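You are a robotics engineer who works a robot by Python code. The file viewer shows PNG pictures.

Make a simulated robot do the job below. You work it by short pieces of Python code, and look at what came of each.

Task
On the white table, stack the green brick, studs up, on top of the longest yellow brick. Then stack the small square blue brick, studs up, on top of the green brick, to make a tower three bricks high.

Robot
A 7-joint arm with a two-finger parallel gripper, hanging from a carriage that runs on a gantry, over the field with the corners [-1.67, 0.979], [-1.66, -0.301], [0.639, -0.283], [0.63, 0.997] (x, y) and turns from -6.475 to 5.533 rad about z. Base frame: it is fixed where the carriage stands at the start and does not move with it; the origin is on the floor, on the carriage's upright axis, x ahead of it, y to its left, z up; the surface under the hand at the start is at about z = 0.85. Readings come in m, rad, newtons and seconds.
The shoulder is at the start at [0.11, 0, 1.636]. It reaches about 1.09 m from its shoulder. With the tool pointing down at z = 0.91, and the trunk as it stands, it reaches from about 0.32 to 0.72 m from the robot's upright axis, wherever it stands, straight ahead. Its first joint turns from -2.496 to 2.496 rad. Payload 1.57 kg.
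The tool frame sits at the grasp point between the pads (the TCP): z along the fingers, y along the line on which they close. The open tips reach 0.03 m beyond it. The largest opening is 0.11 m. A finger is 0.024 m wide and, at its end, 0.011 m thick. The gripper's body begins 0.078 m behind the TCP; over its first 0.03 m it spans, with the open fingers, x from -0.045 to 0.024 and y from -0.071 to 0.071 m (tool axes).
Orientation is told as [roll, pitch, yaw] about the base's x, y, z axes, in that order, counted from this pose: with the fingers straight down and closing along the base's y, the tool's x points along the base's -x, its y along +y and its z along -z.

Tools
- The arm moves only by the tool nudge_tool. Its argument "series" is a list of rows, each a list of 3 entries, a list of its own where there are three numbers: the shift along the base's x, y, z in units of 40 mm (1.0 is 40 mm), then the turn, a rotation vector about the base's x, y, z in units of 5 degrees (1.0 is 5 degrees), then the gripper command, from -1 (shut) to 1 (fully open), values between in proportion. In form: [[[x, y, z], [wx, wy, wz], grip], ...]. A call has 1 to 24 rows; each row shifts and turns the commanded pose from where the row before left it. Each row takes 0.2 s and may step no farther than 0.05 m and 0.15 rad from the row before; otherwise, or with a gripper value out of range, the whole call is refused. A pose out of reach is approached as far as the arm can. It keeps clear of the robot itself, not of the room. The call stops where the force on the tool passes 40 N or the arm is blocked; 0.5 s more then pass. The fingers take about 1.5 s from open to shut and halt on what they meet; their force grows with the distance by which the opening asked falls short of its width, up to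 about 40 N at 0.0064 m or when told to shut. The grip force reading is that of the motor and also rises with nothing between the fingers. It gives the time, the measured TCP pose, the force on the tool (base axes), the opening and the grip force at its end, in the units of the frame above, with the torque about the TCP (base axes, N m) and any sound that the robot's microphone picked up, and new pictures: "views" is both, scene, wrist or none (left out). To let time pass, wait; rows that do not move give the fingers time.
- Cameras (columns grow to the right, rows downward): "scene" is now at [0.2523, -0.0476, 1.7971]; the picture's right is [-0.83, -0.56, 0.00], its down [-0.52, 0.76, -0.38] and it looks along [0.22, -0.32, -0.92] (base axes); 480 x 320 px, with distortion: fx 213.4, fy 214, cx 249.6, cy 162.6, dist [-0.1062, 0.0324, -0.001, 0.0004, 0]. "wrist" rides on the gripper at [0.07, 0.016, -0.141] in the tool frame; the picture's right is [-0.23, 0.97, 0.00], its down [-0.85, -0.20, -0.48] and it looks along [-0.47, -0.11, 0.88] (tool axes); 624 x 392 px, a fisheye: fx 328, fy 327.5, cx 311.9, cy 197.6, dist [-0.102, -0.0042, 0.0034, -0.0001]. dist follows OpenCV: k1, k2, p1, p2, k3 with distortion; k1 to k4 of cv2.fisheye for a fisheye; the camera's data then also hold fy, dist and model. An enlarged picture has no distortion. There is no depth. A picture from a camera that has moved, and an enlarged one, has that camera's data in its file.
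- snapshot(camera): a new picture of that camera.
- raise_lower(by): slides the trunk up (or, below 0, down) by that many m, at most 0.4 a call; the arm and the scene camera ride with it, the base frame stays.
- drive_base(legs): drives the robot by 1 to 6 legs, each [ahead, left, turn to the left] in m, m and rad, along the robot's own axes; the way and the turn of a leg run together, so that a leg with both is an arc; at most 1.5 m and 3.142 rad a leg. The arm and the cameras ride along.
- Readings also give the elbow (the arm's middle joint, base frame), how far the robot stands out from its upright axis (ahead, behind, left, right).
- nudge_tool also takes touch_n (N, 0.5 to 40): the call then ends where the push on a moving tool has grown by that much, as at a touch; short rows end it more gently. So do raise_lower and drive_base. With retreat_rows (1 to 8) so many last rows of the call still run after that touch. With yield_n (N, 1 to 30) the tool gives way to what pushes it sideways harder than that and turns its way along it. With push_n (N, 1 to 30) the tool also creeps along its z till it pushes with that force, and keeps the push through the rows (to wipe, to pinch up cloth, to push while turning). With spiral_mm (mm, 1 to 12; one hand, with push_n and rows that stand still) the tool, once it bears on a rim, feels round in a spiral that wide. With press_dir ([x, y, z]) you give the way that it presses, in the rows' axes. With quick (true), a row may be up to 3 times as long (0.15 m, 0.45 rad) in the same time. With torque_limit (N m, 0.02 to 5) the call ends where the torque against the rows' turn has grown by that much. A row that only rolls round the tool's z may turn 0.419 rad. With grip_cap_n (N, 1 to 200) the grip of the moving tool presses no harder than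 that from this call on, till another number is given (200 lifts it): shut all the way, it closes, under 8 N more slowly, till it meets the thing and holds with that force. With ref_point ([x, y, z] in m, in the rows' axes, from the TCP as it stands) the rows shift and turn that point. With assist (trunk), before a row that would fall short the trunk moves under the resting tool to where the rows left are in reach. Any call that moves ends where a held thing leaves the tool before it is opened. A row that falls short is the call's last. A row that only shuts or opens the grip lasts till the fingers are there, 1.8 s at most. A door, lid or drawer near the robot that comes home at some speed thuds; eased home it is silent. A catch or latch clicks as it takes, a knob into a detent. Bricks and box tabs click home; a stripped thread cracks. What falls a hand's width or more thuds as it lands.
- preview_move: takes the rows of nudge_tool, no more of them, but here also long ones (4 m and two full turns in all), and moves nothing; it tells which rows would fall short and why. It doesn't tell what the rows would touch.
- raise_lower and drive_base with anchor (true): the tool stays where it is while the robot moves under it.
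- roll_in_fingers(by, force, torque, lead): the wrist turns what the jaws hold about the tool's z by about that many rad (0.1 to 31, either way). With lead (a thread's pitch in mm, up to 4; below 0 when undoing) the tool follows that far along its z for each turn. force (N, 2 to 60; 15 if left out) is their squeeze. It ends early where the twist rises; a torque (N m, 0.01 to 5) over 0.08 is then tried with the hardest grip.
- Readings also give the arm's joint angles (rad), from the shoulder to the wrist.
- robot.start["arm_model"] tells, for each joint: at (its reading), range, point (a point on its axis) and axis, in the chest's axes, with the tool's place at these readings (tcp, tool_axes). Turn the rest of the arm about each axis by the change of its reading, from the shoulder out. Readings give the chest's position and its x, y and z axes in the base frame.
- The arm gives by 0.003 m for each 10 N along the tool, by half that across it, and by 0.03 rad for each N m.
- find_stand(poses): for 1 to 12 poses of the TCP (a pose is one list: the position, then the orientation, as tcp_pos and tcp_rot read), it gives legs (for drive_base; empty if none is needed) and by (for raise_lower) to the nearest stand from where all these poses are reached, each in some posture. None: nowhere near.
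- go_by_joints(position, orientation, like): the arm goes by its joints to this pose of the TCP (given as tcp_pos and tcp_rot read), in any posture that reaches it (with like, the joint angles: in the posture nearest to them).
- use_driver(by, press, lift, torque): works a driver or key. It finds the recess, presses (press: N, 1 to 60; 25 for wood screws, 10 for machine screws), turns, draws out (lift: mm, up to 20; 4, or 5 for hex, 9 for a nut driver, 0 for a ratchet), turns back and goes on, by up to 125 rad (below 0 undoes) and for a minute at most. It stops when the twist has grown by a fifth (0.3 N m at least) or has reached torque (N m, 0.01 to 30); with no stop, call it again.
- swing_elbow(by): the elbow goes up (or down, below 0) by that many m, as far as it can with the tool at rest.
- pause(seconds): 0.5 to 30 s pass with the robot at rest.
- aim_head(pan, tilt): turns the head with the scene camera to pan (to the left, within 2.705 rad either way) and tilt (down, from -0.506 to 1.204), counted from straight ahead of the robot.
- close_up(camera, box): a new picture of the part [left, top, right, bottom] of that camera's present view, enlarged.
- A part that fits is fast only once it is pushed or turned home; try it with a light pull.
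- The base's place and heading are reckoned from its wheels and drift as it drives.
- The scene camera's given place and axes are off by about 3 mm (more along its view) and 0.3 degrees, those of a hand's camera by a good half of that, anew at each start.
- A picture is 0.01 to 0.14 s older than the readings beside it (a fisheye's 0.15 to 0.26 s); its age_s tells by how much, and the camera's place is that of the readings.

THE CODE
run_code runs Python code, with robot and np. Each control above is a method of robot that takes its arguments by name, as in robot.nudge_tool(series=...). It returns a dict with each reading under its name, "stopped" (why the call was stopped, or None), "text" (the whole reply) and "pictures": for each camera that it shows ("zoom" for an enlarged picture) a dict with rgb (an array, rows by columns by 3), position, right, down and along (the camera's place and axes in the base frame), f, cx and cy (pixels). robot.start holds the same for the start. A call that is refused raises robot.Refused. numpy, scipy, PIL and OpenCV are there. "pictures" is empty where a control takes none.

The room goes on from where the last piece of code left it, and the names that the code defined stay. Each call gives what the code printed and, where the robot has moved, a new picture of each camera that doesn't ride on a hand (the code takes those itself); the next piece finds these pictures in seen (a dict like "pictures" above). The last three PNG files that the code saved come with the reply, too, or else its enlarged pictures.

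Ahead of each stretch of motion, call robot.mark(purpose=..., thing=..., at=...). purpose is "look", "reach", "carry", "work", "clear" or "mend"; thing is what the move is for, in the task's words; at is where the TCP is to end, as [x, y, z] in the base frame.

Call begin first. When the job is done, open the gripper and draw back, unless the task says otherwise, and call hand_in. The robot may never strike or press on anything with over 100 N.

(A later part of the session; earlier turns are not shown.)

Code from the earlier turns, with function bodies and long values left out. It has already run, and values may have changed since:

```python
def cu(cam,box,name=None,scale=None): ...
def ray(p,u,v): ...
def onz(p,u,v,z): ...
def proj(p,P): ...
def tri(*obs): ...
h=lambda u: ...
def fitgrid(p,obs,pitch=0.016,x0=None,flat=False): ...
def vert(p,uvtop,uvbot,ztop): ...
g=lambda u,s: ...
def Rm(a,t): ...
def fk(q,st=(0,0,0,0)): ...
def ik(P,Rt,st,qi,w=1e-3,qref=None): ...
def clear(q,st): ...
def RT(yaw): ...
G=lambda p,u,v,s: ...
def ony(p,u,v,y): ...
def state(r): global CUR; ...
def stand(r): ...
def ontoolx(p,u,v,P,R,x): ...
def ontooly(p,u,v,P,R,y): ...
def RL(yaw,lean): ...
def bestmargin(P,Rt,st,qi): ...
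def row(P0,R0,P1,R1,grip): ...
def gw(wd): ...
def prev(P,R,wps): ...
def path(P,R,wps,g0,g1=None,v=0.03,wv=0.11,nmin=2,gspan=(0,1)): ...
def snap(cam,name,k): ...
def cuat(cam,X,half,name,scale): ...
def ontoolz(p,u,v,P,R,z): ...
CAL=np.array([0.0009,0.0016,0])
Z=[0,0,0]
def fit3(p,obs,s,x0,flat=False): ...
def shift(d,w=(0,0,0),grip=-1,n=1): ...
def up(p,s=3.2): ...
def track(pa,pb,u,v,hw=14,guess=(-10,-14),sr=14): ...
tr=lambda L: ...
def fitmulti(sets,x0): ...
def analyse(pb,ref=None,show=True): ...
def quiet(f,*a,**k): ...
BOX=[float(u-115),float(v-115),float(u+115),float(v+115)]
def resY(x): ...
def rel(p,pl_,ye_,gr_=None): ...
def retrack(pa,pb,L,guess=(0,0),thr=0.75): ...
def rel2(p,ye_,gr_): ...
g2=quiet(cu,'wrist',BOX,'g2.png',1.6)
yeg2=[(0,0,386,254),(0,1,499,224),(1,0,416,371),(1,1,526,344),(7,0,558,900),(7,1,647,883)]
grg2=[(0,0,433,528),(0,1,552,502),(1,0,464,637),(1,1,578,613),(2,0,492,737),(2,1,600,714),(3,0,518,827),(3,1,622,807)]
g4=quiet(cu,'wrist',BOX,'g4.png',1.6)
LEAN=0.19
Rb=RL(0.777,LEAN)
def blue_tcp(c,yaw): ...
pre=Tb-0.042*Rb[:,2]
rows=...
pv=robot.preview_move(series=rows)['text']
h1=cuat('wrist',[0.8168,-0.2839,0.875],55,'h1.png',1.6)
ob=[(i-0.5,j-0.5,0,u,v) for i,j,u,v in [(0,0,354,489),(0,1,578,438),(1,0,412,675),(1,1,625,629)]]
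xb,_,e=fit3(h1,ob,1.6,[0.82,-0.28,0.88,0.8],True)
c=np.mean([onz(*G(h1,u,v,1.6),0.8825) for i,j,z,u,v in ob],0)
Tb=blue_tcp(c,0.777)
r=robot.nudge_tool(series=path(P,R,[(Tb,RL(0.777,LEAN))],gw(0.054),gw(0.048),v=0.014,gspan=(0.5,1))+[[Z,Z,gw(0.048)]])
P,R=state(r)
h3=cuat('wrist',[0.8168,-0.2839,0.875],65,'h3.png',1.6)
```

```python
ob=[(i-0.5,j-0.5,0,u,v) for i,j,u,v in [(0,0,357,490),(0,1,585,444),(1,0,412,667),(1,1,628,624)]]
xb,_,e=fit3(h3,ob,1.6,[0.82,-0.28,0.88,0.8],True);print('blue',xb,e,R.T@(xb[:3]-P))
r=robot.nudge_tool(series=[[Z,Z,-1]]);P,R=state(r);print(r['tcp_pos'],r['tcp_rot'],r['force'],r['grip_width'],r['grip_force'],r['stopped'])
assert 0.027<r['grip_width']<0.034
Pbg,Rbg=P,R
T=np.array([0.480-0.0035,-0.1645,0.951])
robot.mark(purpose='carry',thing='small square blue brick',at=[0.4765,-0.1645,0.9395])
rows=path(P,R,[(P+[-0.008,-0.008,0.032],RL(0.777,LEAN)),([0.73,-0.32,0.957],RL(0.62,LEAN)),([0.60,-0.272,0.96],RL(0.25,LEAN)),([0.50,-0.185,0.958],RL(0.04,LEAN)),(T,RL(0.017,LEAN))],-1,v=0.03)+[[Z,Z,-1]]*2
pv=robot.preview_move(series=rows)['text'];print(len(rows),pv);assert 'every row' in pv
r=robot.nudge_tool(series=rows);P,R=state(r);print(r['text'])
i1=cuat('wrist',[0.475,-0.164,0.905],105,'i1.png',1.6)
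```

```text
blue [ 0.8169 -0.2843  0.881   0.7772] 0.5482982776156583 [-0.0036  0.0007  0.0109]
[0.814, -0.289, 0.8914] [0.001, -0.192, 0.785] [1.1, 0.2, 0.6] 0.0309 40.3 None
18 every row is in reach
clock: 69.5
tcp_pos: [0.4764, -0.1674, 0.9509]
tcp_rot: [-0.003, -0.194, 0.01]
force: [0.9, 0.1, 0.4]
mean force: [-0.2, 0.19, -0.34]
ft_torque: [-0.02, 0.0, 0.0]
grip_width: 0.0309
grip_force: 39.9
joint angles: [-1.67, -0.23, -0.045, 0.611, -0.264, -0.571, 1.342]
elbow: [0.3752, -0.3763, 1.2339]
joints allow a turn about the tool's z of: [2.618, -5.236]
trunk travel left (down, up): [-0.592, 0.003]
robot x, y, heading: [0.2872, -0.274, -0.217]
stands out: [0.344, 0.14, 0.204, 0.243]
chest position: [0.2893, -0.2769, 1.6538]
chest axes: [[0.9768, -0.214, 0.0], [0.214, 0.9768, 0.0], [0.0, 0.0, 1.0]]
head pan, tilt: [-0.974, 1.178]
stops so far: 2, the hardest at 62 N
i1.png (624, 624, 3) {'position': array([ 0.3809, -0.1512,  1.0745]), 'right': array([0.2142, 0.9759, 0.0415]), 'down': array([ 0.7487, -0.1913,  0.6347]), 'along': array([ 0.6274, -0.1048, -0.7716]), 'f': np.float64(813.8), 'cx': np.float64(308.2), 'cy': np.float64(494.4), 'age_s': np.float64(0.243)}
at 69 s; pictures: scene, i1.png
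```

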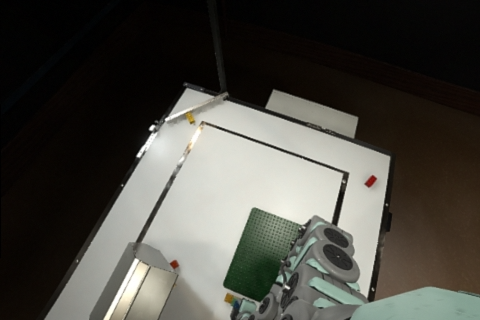

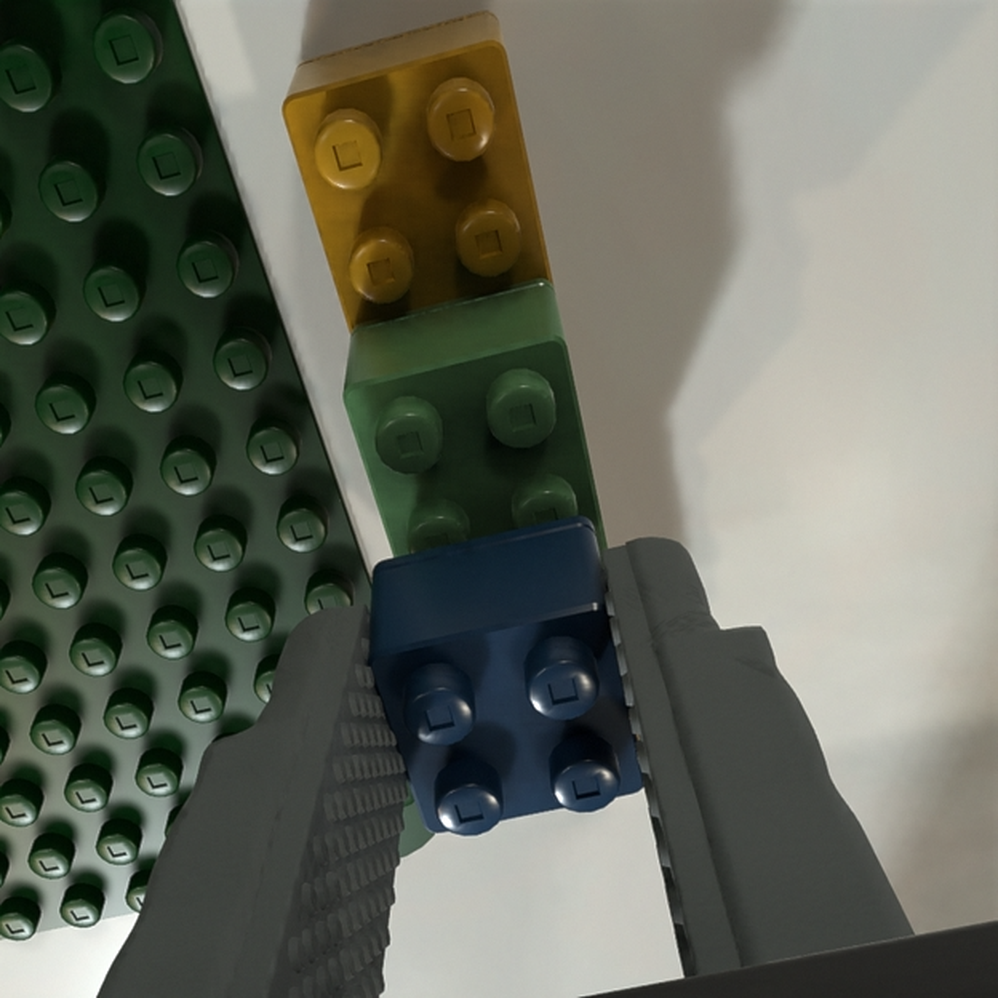

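```python
tw=[(0,0,346,155),(0,1,460,124),(1,0,379,272),(1,1,487,244),(2,0,407,443),(2,1,520,417)]
bl=[(0,0,440,716),(0,1,562,690),(1,0,468,811),(1,1,584,787)]
def rel3(p,tw_,bl_):
    xt,Rt_,e=fit3(p,[(i-3.5,j-0.5,0 if 2<=i<=5 else -0.024,u,v) for i,j,u,v in tw_],1.6,[0.48,-0.17,0.9,0],True);print('tower',len(tw_),xt,round(e,2))
    xb,Rb_,e=fit3(p,[(i-0.5,j-0.5,0,u,v) for i,j,u,v in bl_],1.6,[0.48,-0.17,0.94,0],True);print('blue',len(bl_),xb,round(e,2),'rel',xb-xt,'rel cam',xb[:3]-p['position'])
    return xt,xb
xt,xb=rel3(i1,tw,bl)
i2=cuat('wrist',[0.468,-0.165,0.92],62,'i2.png',1.6)
```

```text
tower 6 [ 0.479  -0.1642  0.905   0.0117] 0.23
blue 4 [ 0.4839 -0.1654  0.9407  0.0032] 0.5 rel [ 0.0049 -0.0012  0.0357 -0.0085] rel cam [ 0.103  -0.0142 -0.1338]
i2.png (624, 624, 3) {'position': array([ 0.3809, -0.1512,  1.0745]), 'right': array([0.2142, 0.9759, 0.0415]), 'down': array([ 0.7487, -0.1913,  0.6347]), 'along': array([ 0.6274, -0.1048, -0.7716]), 'f': np.float64(1527.0), 'cx': np.float64(323.9), 'cy': np.float64(593.9), 'age_s': np.float64(0.243)}
at 69 s; pictures: i2.png
```

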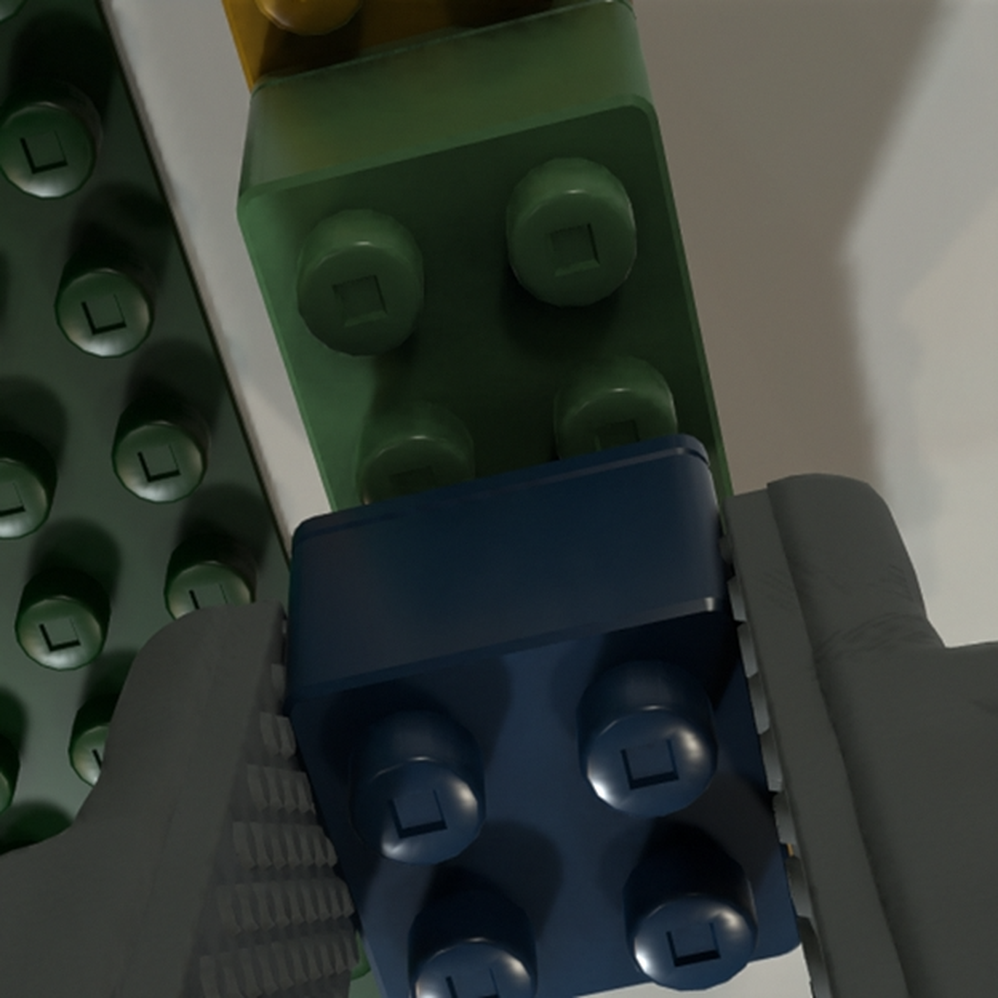

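```python
pw=robot.snapshot(camera='wrist')['pictures']['wrist'];u,v=proj(pw,[0.475,-0.164,0.905])[0];BOXB=[float(u-105),float(v-105),float(u+105),float(v+105)]
r=robot.nudge_tool(series=shift([-0.0045,0.001,-0.0042],[0.001,0.002,0.006],n=3)+[[Z,Z,-1]]*2);P,R=state(r);print(r['tcp_pos'],r['tcp_rot'],r['mean force'],r['stopped'])
i3=quiet(cu,'wrist',BOXB,'i3.png',1.6)
xt,xb=rel3(i3,retrack(i1,i3,tw,guess=(0,30)),retrack(i1,i3,bl))
```

```text
[0.4719, -0.1643, 0.9469] [-0.007, -0.187, 0.02] [-0.22, 0.03, -0.06] None
tower 5 [ 0.4798 -0.1637  0.9051  0.0146] 0.28
blue 4 [ 0.4804 -0.1627  0.9366  0.015 ] 0.43 rel [0.0006 0.001  0.0315 0.0004] rel cam [ 0.1024 -0.0134 -0.1348]
at 71 s; pictures: scene, i3.png
```

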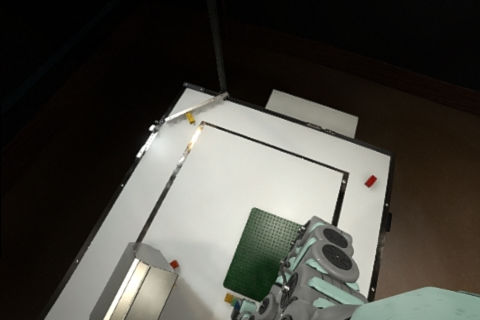

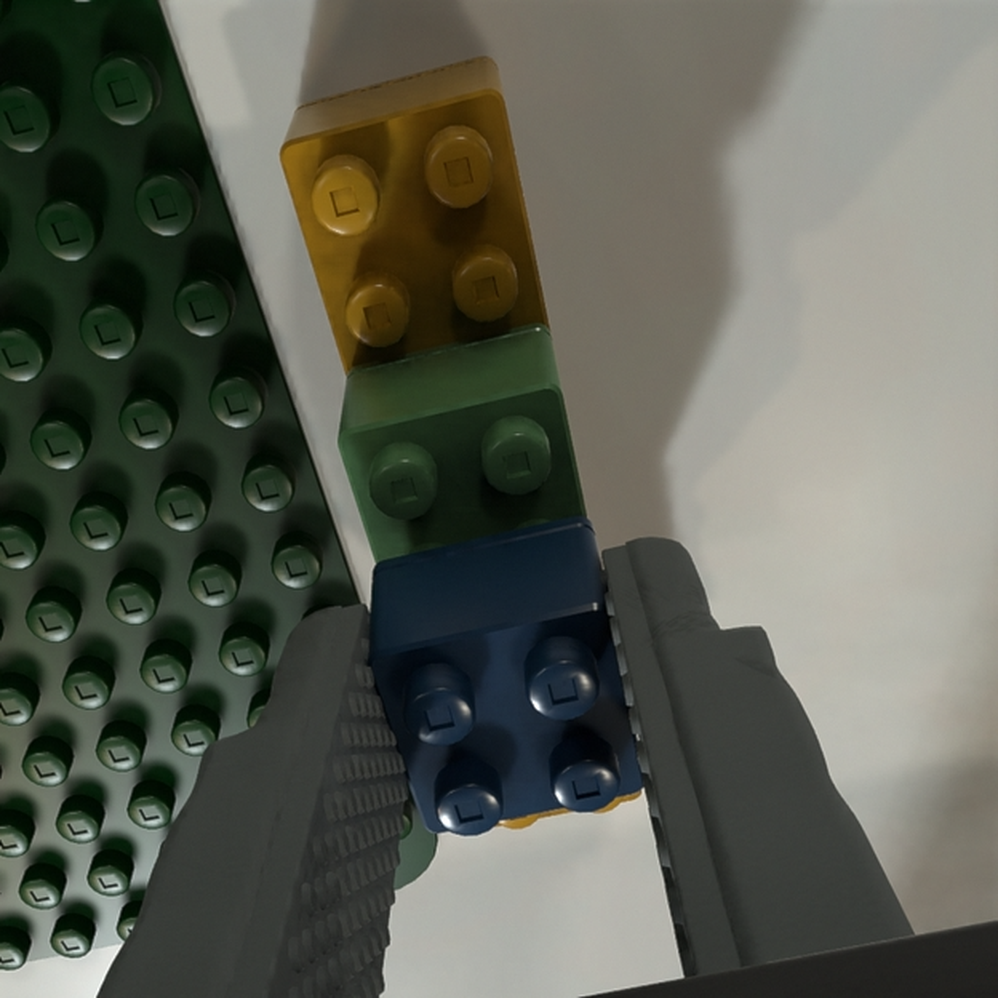

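```python
tw3=[(0,0,343,201),(0,1,457,171),(1,0,376,317),(1,1,484,290),(2,0,402,489),(2,1,516,464)]
print(rel3(i3,tw3,bl))
robot.mark(purpose='work',thing='small square blue brick onto the green brick',at=[0.4715,-0.165,0.9395])
r=robot.nudge_tool(series=shift([-0.0003,-0.0007,0])+[[Z,Z,-1]]*6,push_n=7,press_dir=[0,0,-1]);P,R=state(r);print(r['text'])
i4=quiet(cu,'wrist',BOXB,'i4.png',1.6)
xt,xb=rel3(i4,retrack(i3,i4,tw3,guess=(0,5)),retrack(i3,i4,bl))
```

```text
tower 6 [ 0.4795 -0.1635  0.9059  0.0181] 0.38
blue 4 [ 0.4804 -0.1627  0.9366  0.015 ] 0.43 rel [ 0.0009  0.0007  0.0307 -0.0031] rel cam [ 0.1024 -0.0134 -0.1348]
(array([ 0.4795, -0.1635,  0.9059,  0.0181]), array([ 0.4804, -0.1627,  0.9366,  0.015 ]))
clock: 72.2
tcp_pos: [0.4728, -0.165, 0.9406]
tcp_rot: [-0.005, -0.19, 0.02]
force: [-1.7, -1.9, 5.2]
mean force: [-0.34, -0.95, 3.84]
ft_torque: [-0.05, -0.05, 0.0]
grip_width: 0.0308
grip_force: 40.0
joint angles: [-1.682, -0.225, -0.051, 0.599, -0.267, -0.56, 1.349]
elbow: [0.3741, -0.3764, 1.2319]
joints allow a turn about the tool's z of: [2.618, -5.411]
trunk travel left (down, up): [-0.592, 0.003]
robot x, y, heading: [0.2872, -0.274, -0.217]
stands out: [0.344, 0.14, 0.205, 0.241]
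chest position: [0.2893, -0.277, 1.6538]
chest axes: [[0.9768, -0.214, 0.0], [0.214, 0.9768, -0.0002], [0.0, 0.0002, 1.0]]
head pan, tilt: [-0.974, 1.178]
stops so far: 2, the hardest at 62 N
tower 6 [ 0.4771 -0.1639  0.9053  0.0256] 0.32
blue 4 [ 0.478  -0.164   0.9306  0.0124] 0.43 rel [ 0.0008 -0.0001  0.0253 -0.0131] rel cam [ 0.1024 -0.0137 -0.1348]
at 72 s; pictures: scene, i4.png
```

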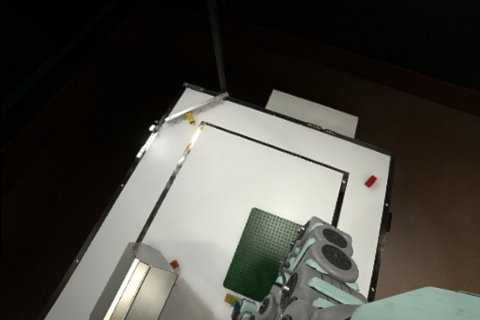

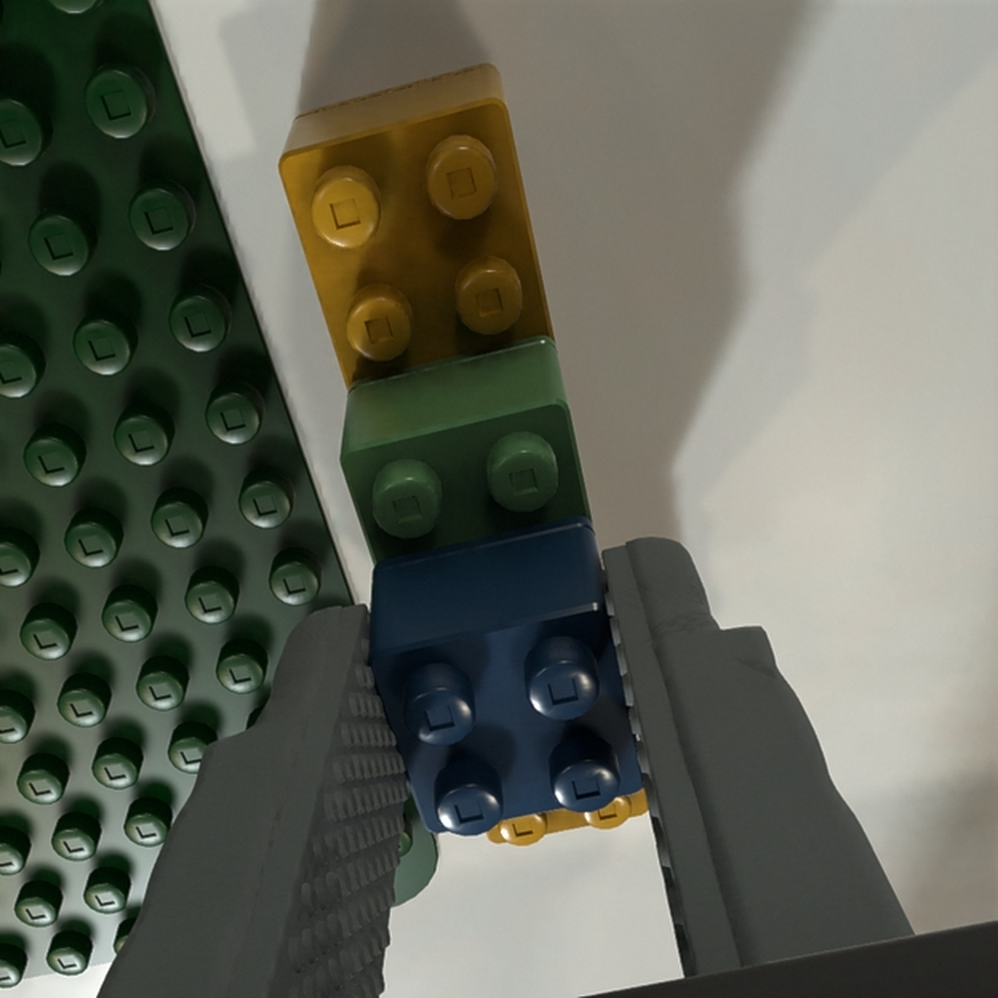

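```python
r=robot.nudge_tool(series=[[Z,Z,-1]]*6,push_n=22,press_dir=[0,0,-1]);P,R=state(r);print(r['text'])
i5=quiet(cu,'wrist',BOXB,'i5.png',1.6)
tw4=[(0,0,344,213),(0,1,460,182),(1,0,378,332),(1,1,487,303),(2,0,405,508),(2,1,522,481),(7,0,522,827),(7,1,607,812)]
rel3(i4,tw4,bl)
xt,xb=rel3(i5,retrack(i4,i5,tw4),retrack(i4,i5,bl))
```

```text
clock: 73.5
tcp_pos: [0.4725, -0.1641, 0.9379]
tcp_rot: [-0.004, -0.189, 0.016]
force: [-3.0, -3.6, 21.3]
mean force: [-2.74, -2.92, 17.08]
ft_torque: [-0.14, -0.07, -0.03]
grip_width: 0.0308
grip_force: 39.9
joint angles: [-1.679, -0.225, -0.052, 0.597, -0.269, -0.557, 1.347]
elbow: [0.373, -0.3764, 1.2287]
joints allow a turn about the tool's z of: [2.618, -5.411]
trunk travel left (down, up): [-0.592, 0.003]
robot x, y, heading: [0.2872, -0.274, -0.217]
stands out: [0.344, 0.14, 0.205, 0.24]
chest position: [0.2892, -0.277, 1.6539]
chest axes: [[0.9768, -0.214, 0.0], [0.214, 0.9768, -0.0003], [0.0001, 0.0002, 1.0]]
head pan, tilt: [-0.974, 1.178]
stops so far: 2, the hardest at 62 N
tower 8 [ 0.4773 -0.1641  0.905   0.0212] 0.52
blue 4 [ 0.478  -0.164   0.9306  0.0124] 0.43 rel [ 0.0006  0.0001  0.0256 -0.0087] rel cam [ 0.1024 -0.0137 -0.1348]
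tower 8 [ 0.4788 -0.1627  0.9066  0.02  ] 0.55
blue 4 [ 0.4793 -0.1626  0.9298  0.0115] 0.44 rel [ 0.0006  0.0001  0.0232 -0.0085] rel cam [ 0.1025 -0.0136 -0.1346]
at 74 s; pictures: scene, i5.png
```

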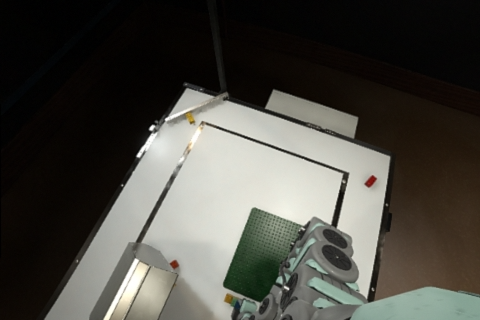

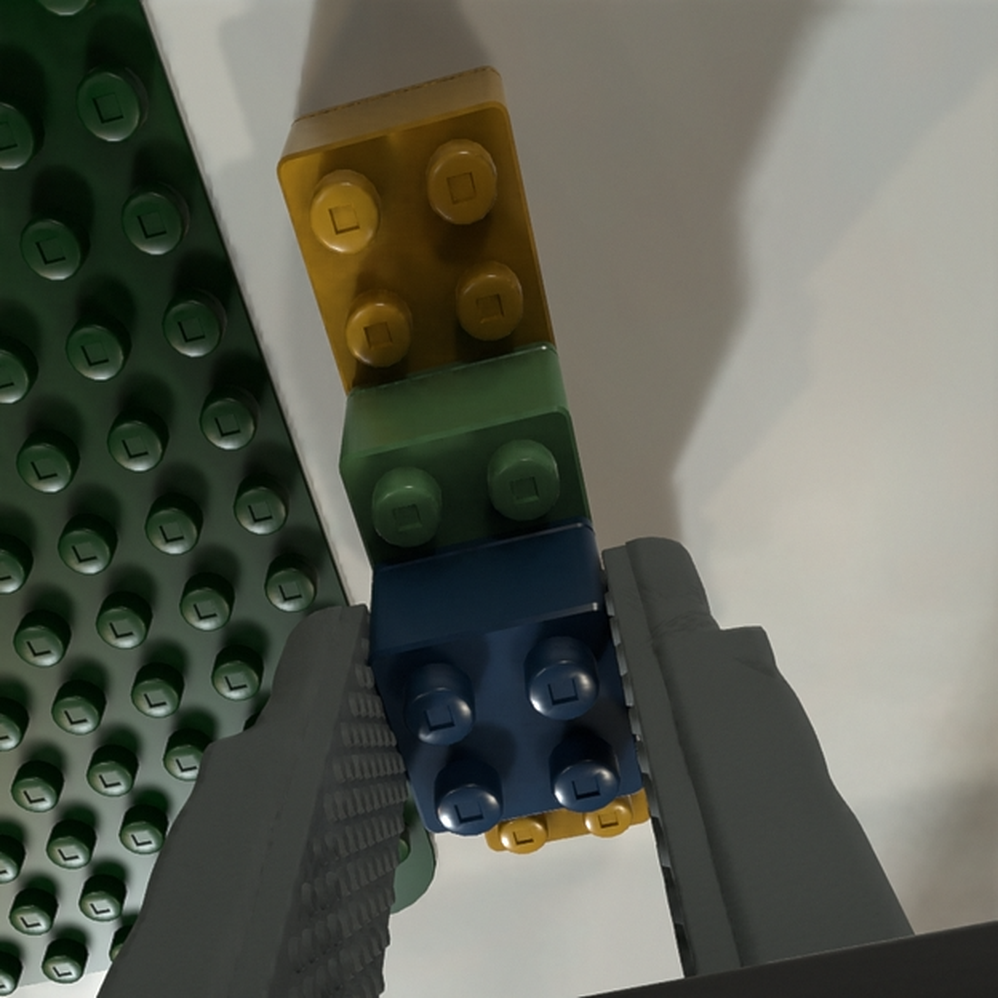

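```python
tw5=retrack(i4,i5,tw4)
robot.mark(purpose='work',thing='small square blue brick on the green brick',at=[0.4725,-0.1641,0.938])
r=robot.nudge_tool(series=shift([0,0,0.0112],n=4)+[[Z,Z,-1]]*2);P,R=state(r);print(r['tcp_pos'],r['tcp_rot'],r['mean force'],r['stopped'])
i6=quiet(cu,'wrist',BOXB,'i6.png',1.6)
xt,xb=rel3(i6,retrack(i5,i6,tw5),retrack(i4,i6,bl))
for wps in ([([0.475,-0.165,0.968],RL(0.017,LEAN)),([0.54,-0.14,0.995],RL(0.017,0.1)),([0.58,-0.07,1.03],RL(0,0))],
            [([0.475,-0.165,0.97],RL(0.017,LEAN)),([0.48,-0.12,0.99],RL(0.017,LEAN)),([0.50,-0.04,1.03],RL(0,LEAN))],
            [([0.49,-0.165,0.96],RL(0.017,LEAN)),([0.53,-0.165,0.975],RL(0.017,0.1)),([0.56,-0.08,1.02],RL(0,0))]):
    print(prev(P,R,wps))
```

```text
[0.4726, -0.1647, 0.9435] [-0.004, -0.189, 0.019] [-0.18, -0.14, -0.4] None
tower 8 [ 0.479  -0.1642  0.9106  0.0234] 0.57
blue 4 [ 0.4794 -0.1641  0.9342  0.0143] 0.44 rel [ 0.0004  0.0001  0.0236 -0.0092] rel cam [ 0.1025 -0.0133 -0.1346]
every row is in reach
every row is in reach
every row is in reach
at 75 s; pictures: scene, i6.png
```

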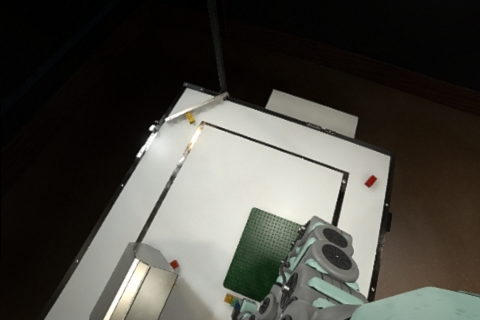

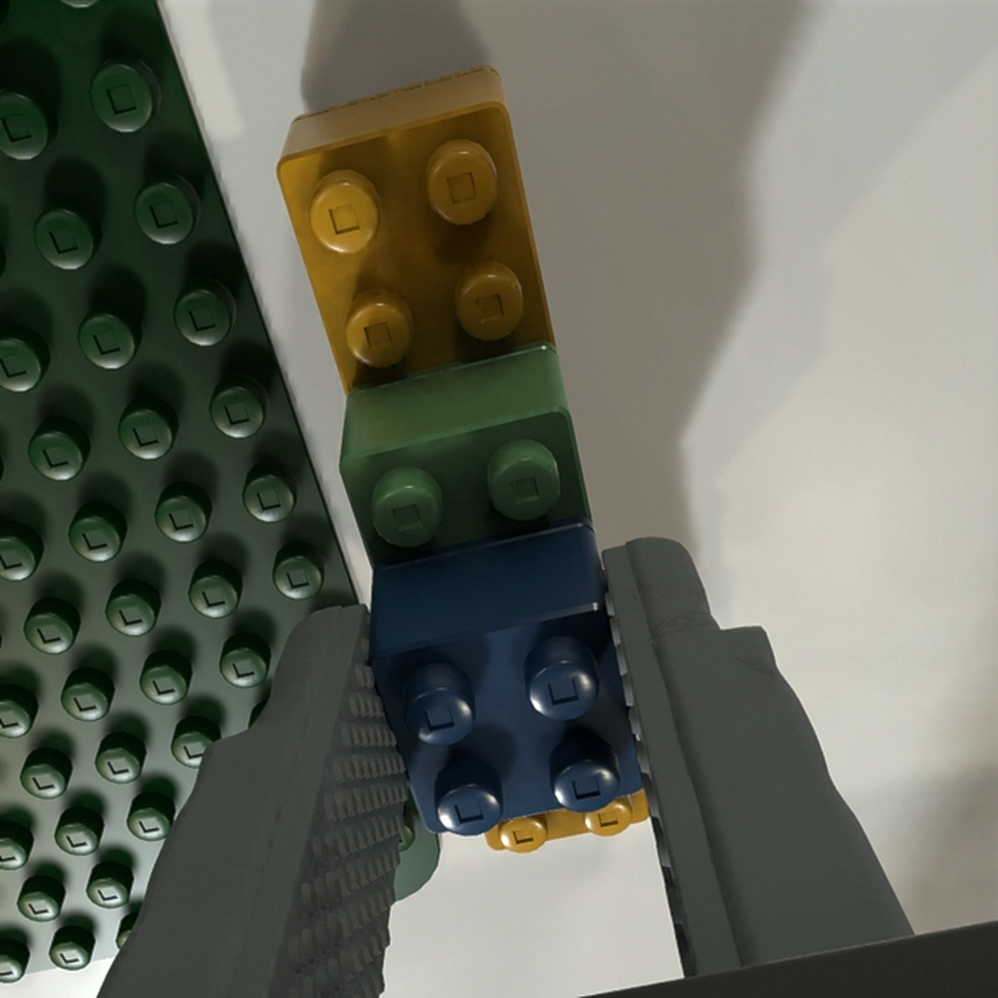

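```python
r=robot.nudge_tool(series=shift([0,0,-0.0056],n=3)+[[Z,Z,-1]]);P,R=state(r);print(r['tcp_pos'],r['force'],r['stopped'])
END=[0.57,-0.06,1.03]
robot.mark(purpose='clear',thing='tower of three bricks',at=END)
rows=[[Z,Z,gw(0.06)]]+path(P,R,[([0.478,-0.164,0.97],RL(0.017,LEAN)),([0.53,-0.145,0.99],RL(0.017,0.12)),(END,RL(0,0))],gw(0.06),1,v=0.022)+[[Z,Z,1]]
pv=robot.preview_move(series=rows)['text'];print(len(rows),pv);assert 'every row' in pv
r=robot.nudge_tool(series=rows);P,R=state(r);print(r['text'])
wr6=snap('wrist','wrist6.png',2)
j1=cuat('wrist',[0.48,-0.164,0.89],70,'j1.png',1.6)
j2=cu('scene',[205,272,277,320],'j2.png',2.5)
```

```text
[0.4718, -0.1651, 0.94] [-0.4, -0.9, 2.9] None
13 every row is in reach
clock: 79.4
tcp_pos: [0.5719, -0.0601, 1.0269]
tcp_rot: [0.001, 0.006, 0.002]
force: [0.0, 0.0, 0.3]
ft_torque: [-0.02, 0.0, 0.03]
grip_width: 0.1075
grip_force: 0.0
joint angles: [-1.178, -0.059, -0.295, 0.595, -0.665, -0.688, 0.49]
elbow: [0.3813, -0.1614, 1.2646]
joints allow a turn about the tool's z of: [2.793, -3.491]
trunk travel left (down, up): [-0.592, 0.003]
robot x, y, heading: [0.2872, -0.274, -0.217]
stands out: [0.344, 0.14, 0.342, 0.124]
chest position: [0.2893, -0.2769, 1.6537]
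chest axes: [[0.9768, -0.214, 0.0], [0.214, 0.9768, 0.0], [0.0, 0.0, 1.0]]
head pan, tilt: [-0.974, 1.178]
stops so far: 2, the hardest at 62 N
j1.png (624, 624, 3) {'position': array([ 0.5005, -0.0446,  1.1672]), 'right': array([ 0.226 ,  0.9741, -0.001 ]), 'down': array([ 0.8572, -0.1985,  0.4751]), 'along': array([ 0.4627, -0.1082, -0.8799]), 'f': np.float64(764.8), 'cx': np.float64(778.9), 'cy': np.float64(773.5), 'age_s': np.float64(0.244)}
j2.png (320, 480, 3) {'position': array([ 0.5259, -0.3764,  1.9003]), 'right': array([-0.9281, -0.3723,  0.    ]), 'down': array([-0.344 ,  0.8574, -0.3829]), 'along': array([ 0.1425, -0.3554, -0.9238]), 'f': np.float64(1256.6), 'cx': np.float64(294.4), 'cy': np.float64(-661.5), 'age_s': np.float64(0.087)}
at 79 s; pictures: scene, wrist6.png, j1.png, j2.png
```

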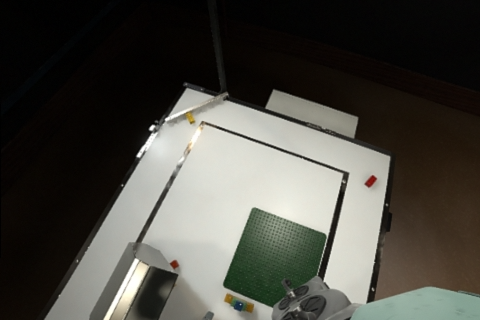

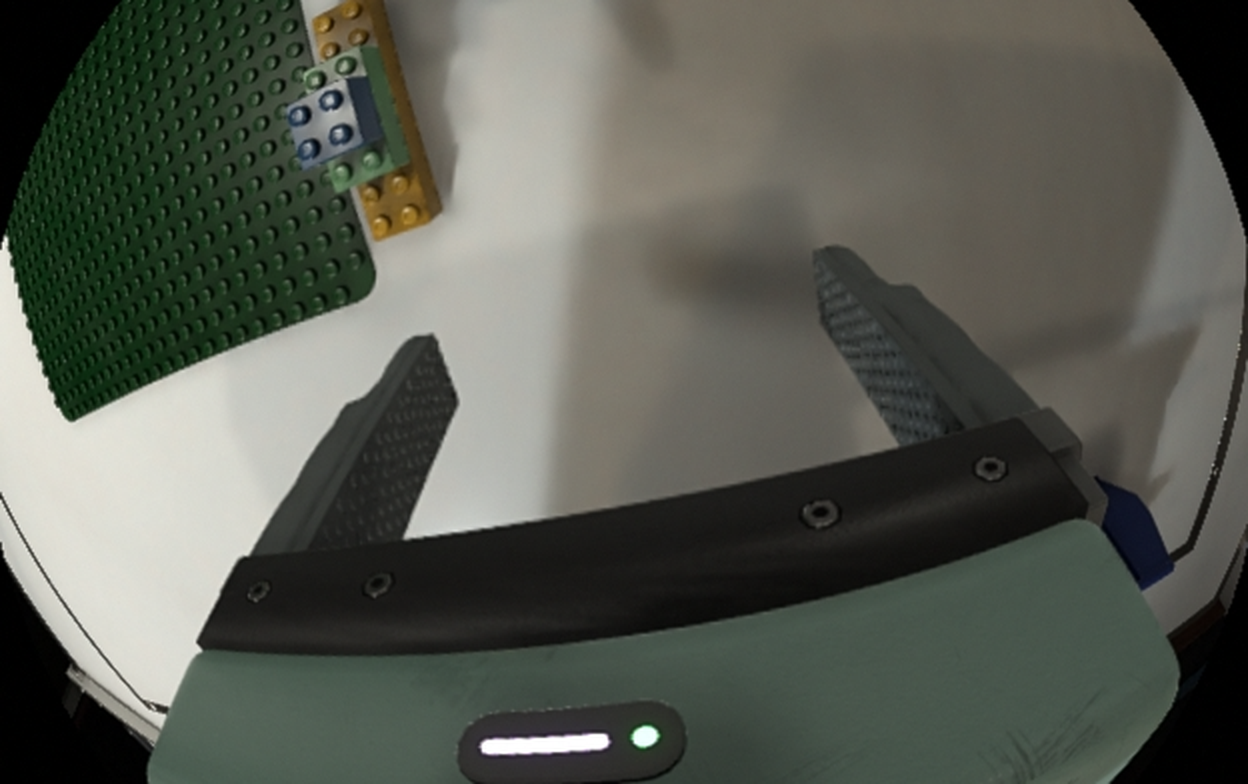

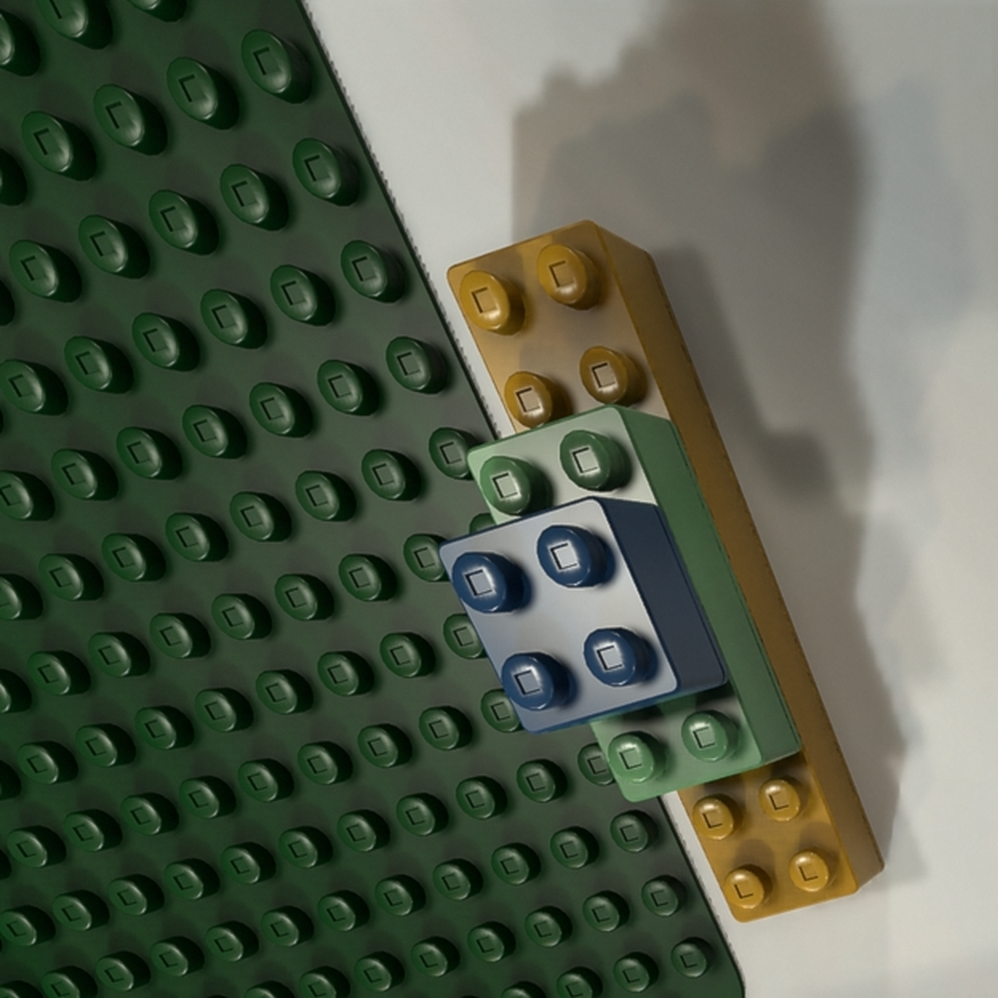

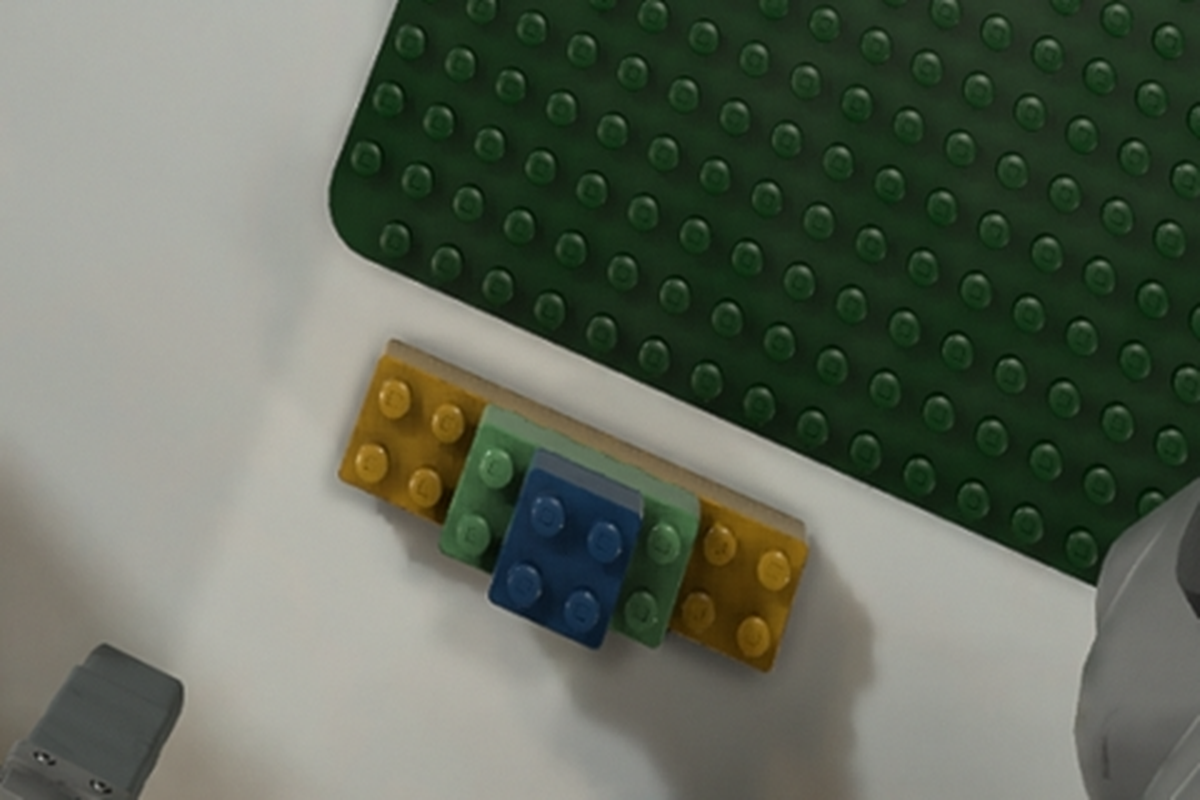

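Request:
hand_in()

```text
Handed in.
```

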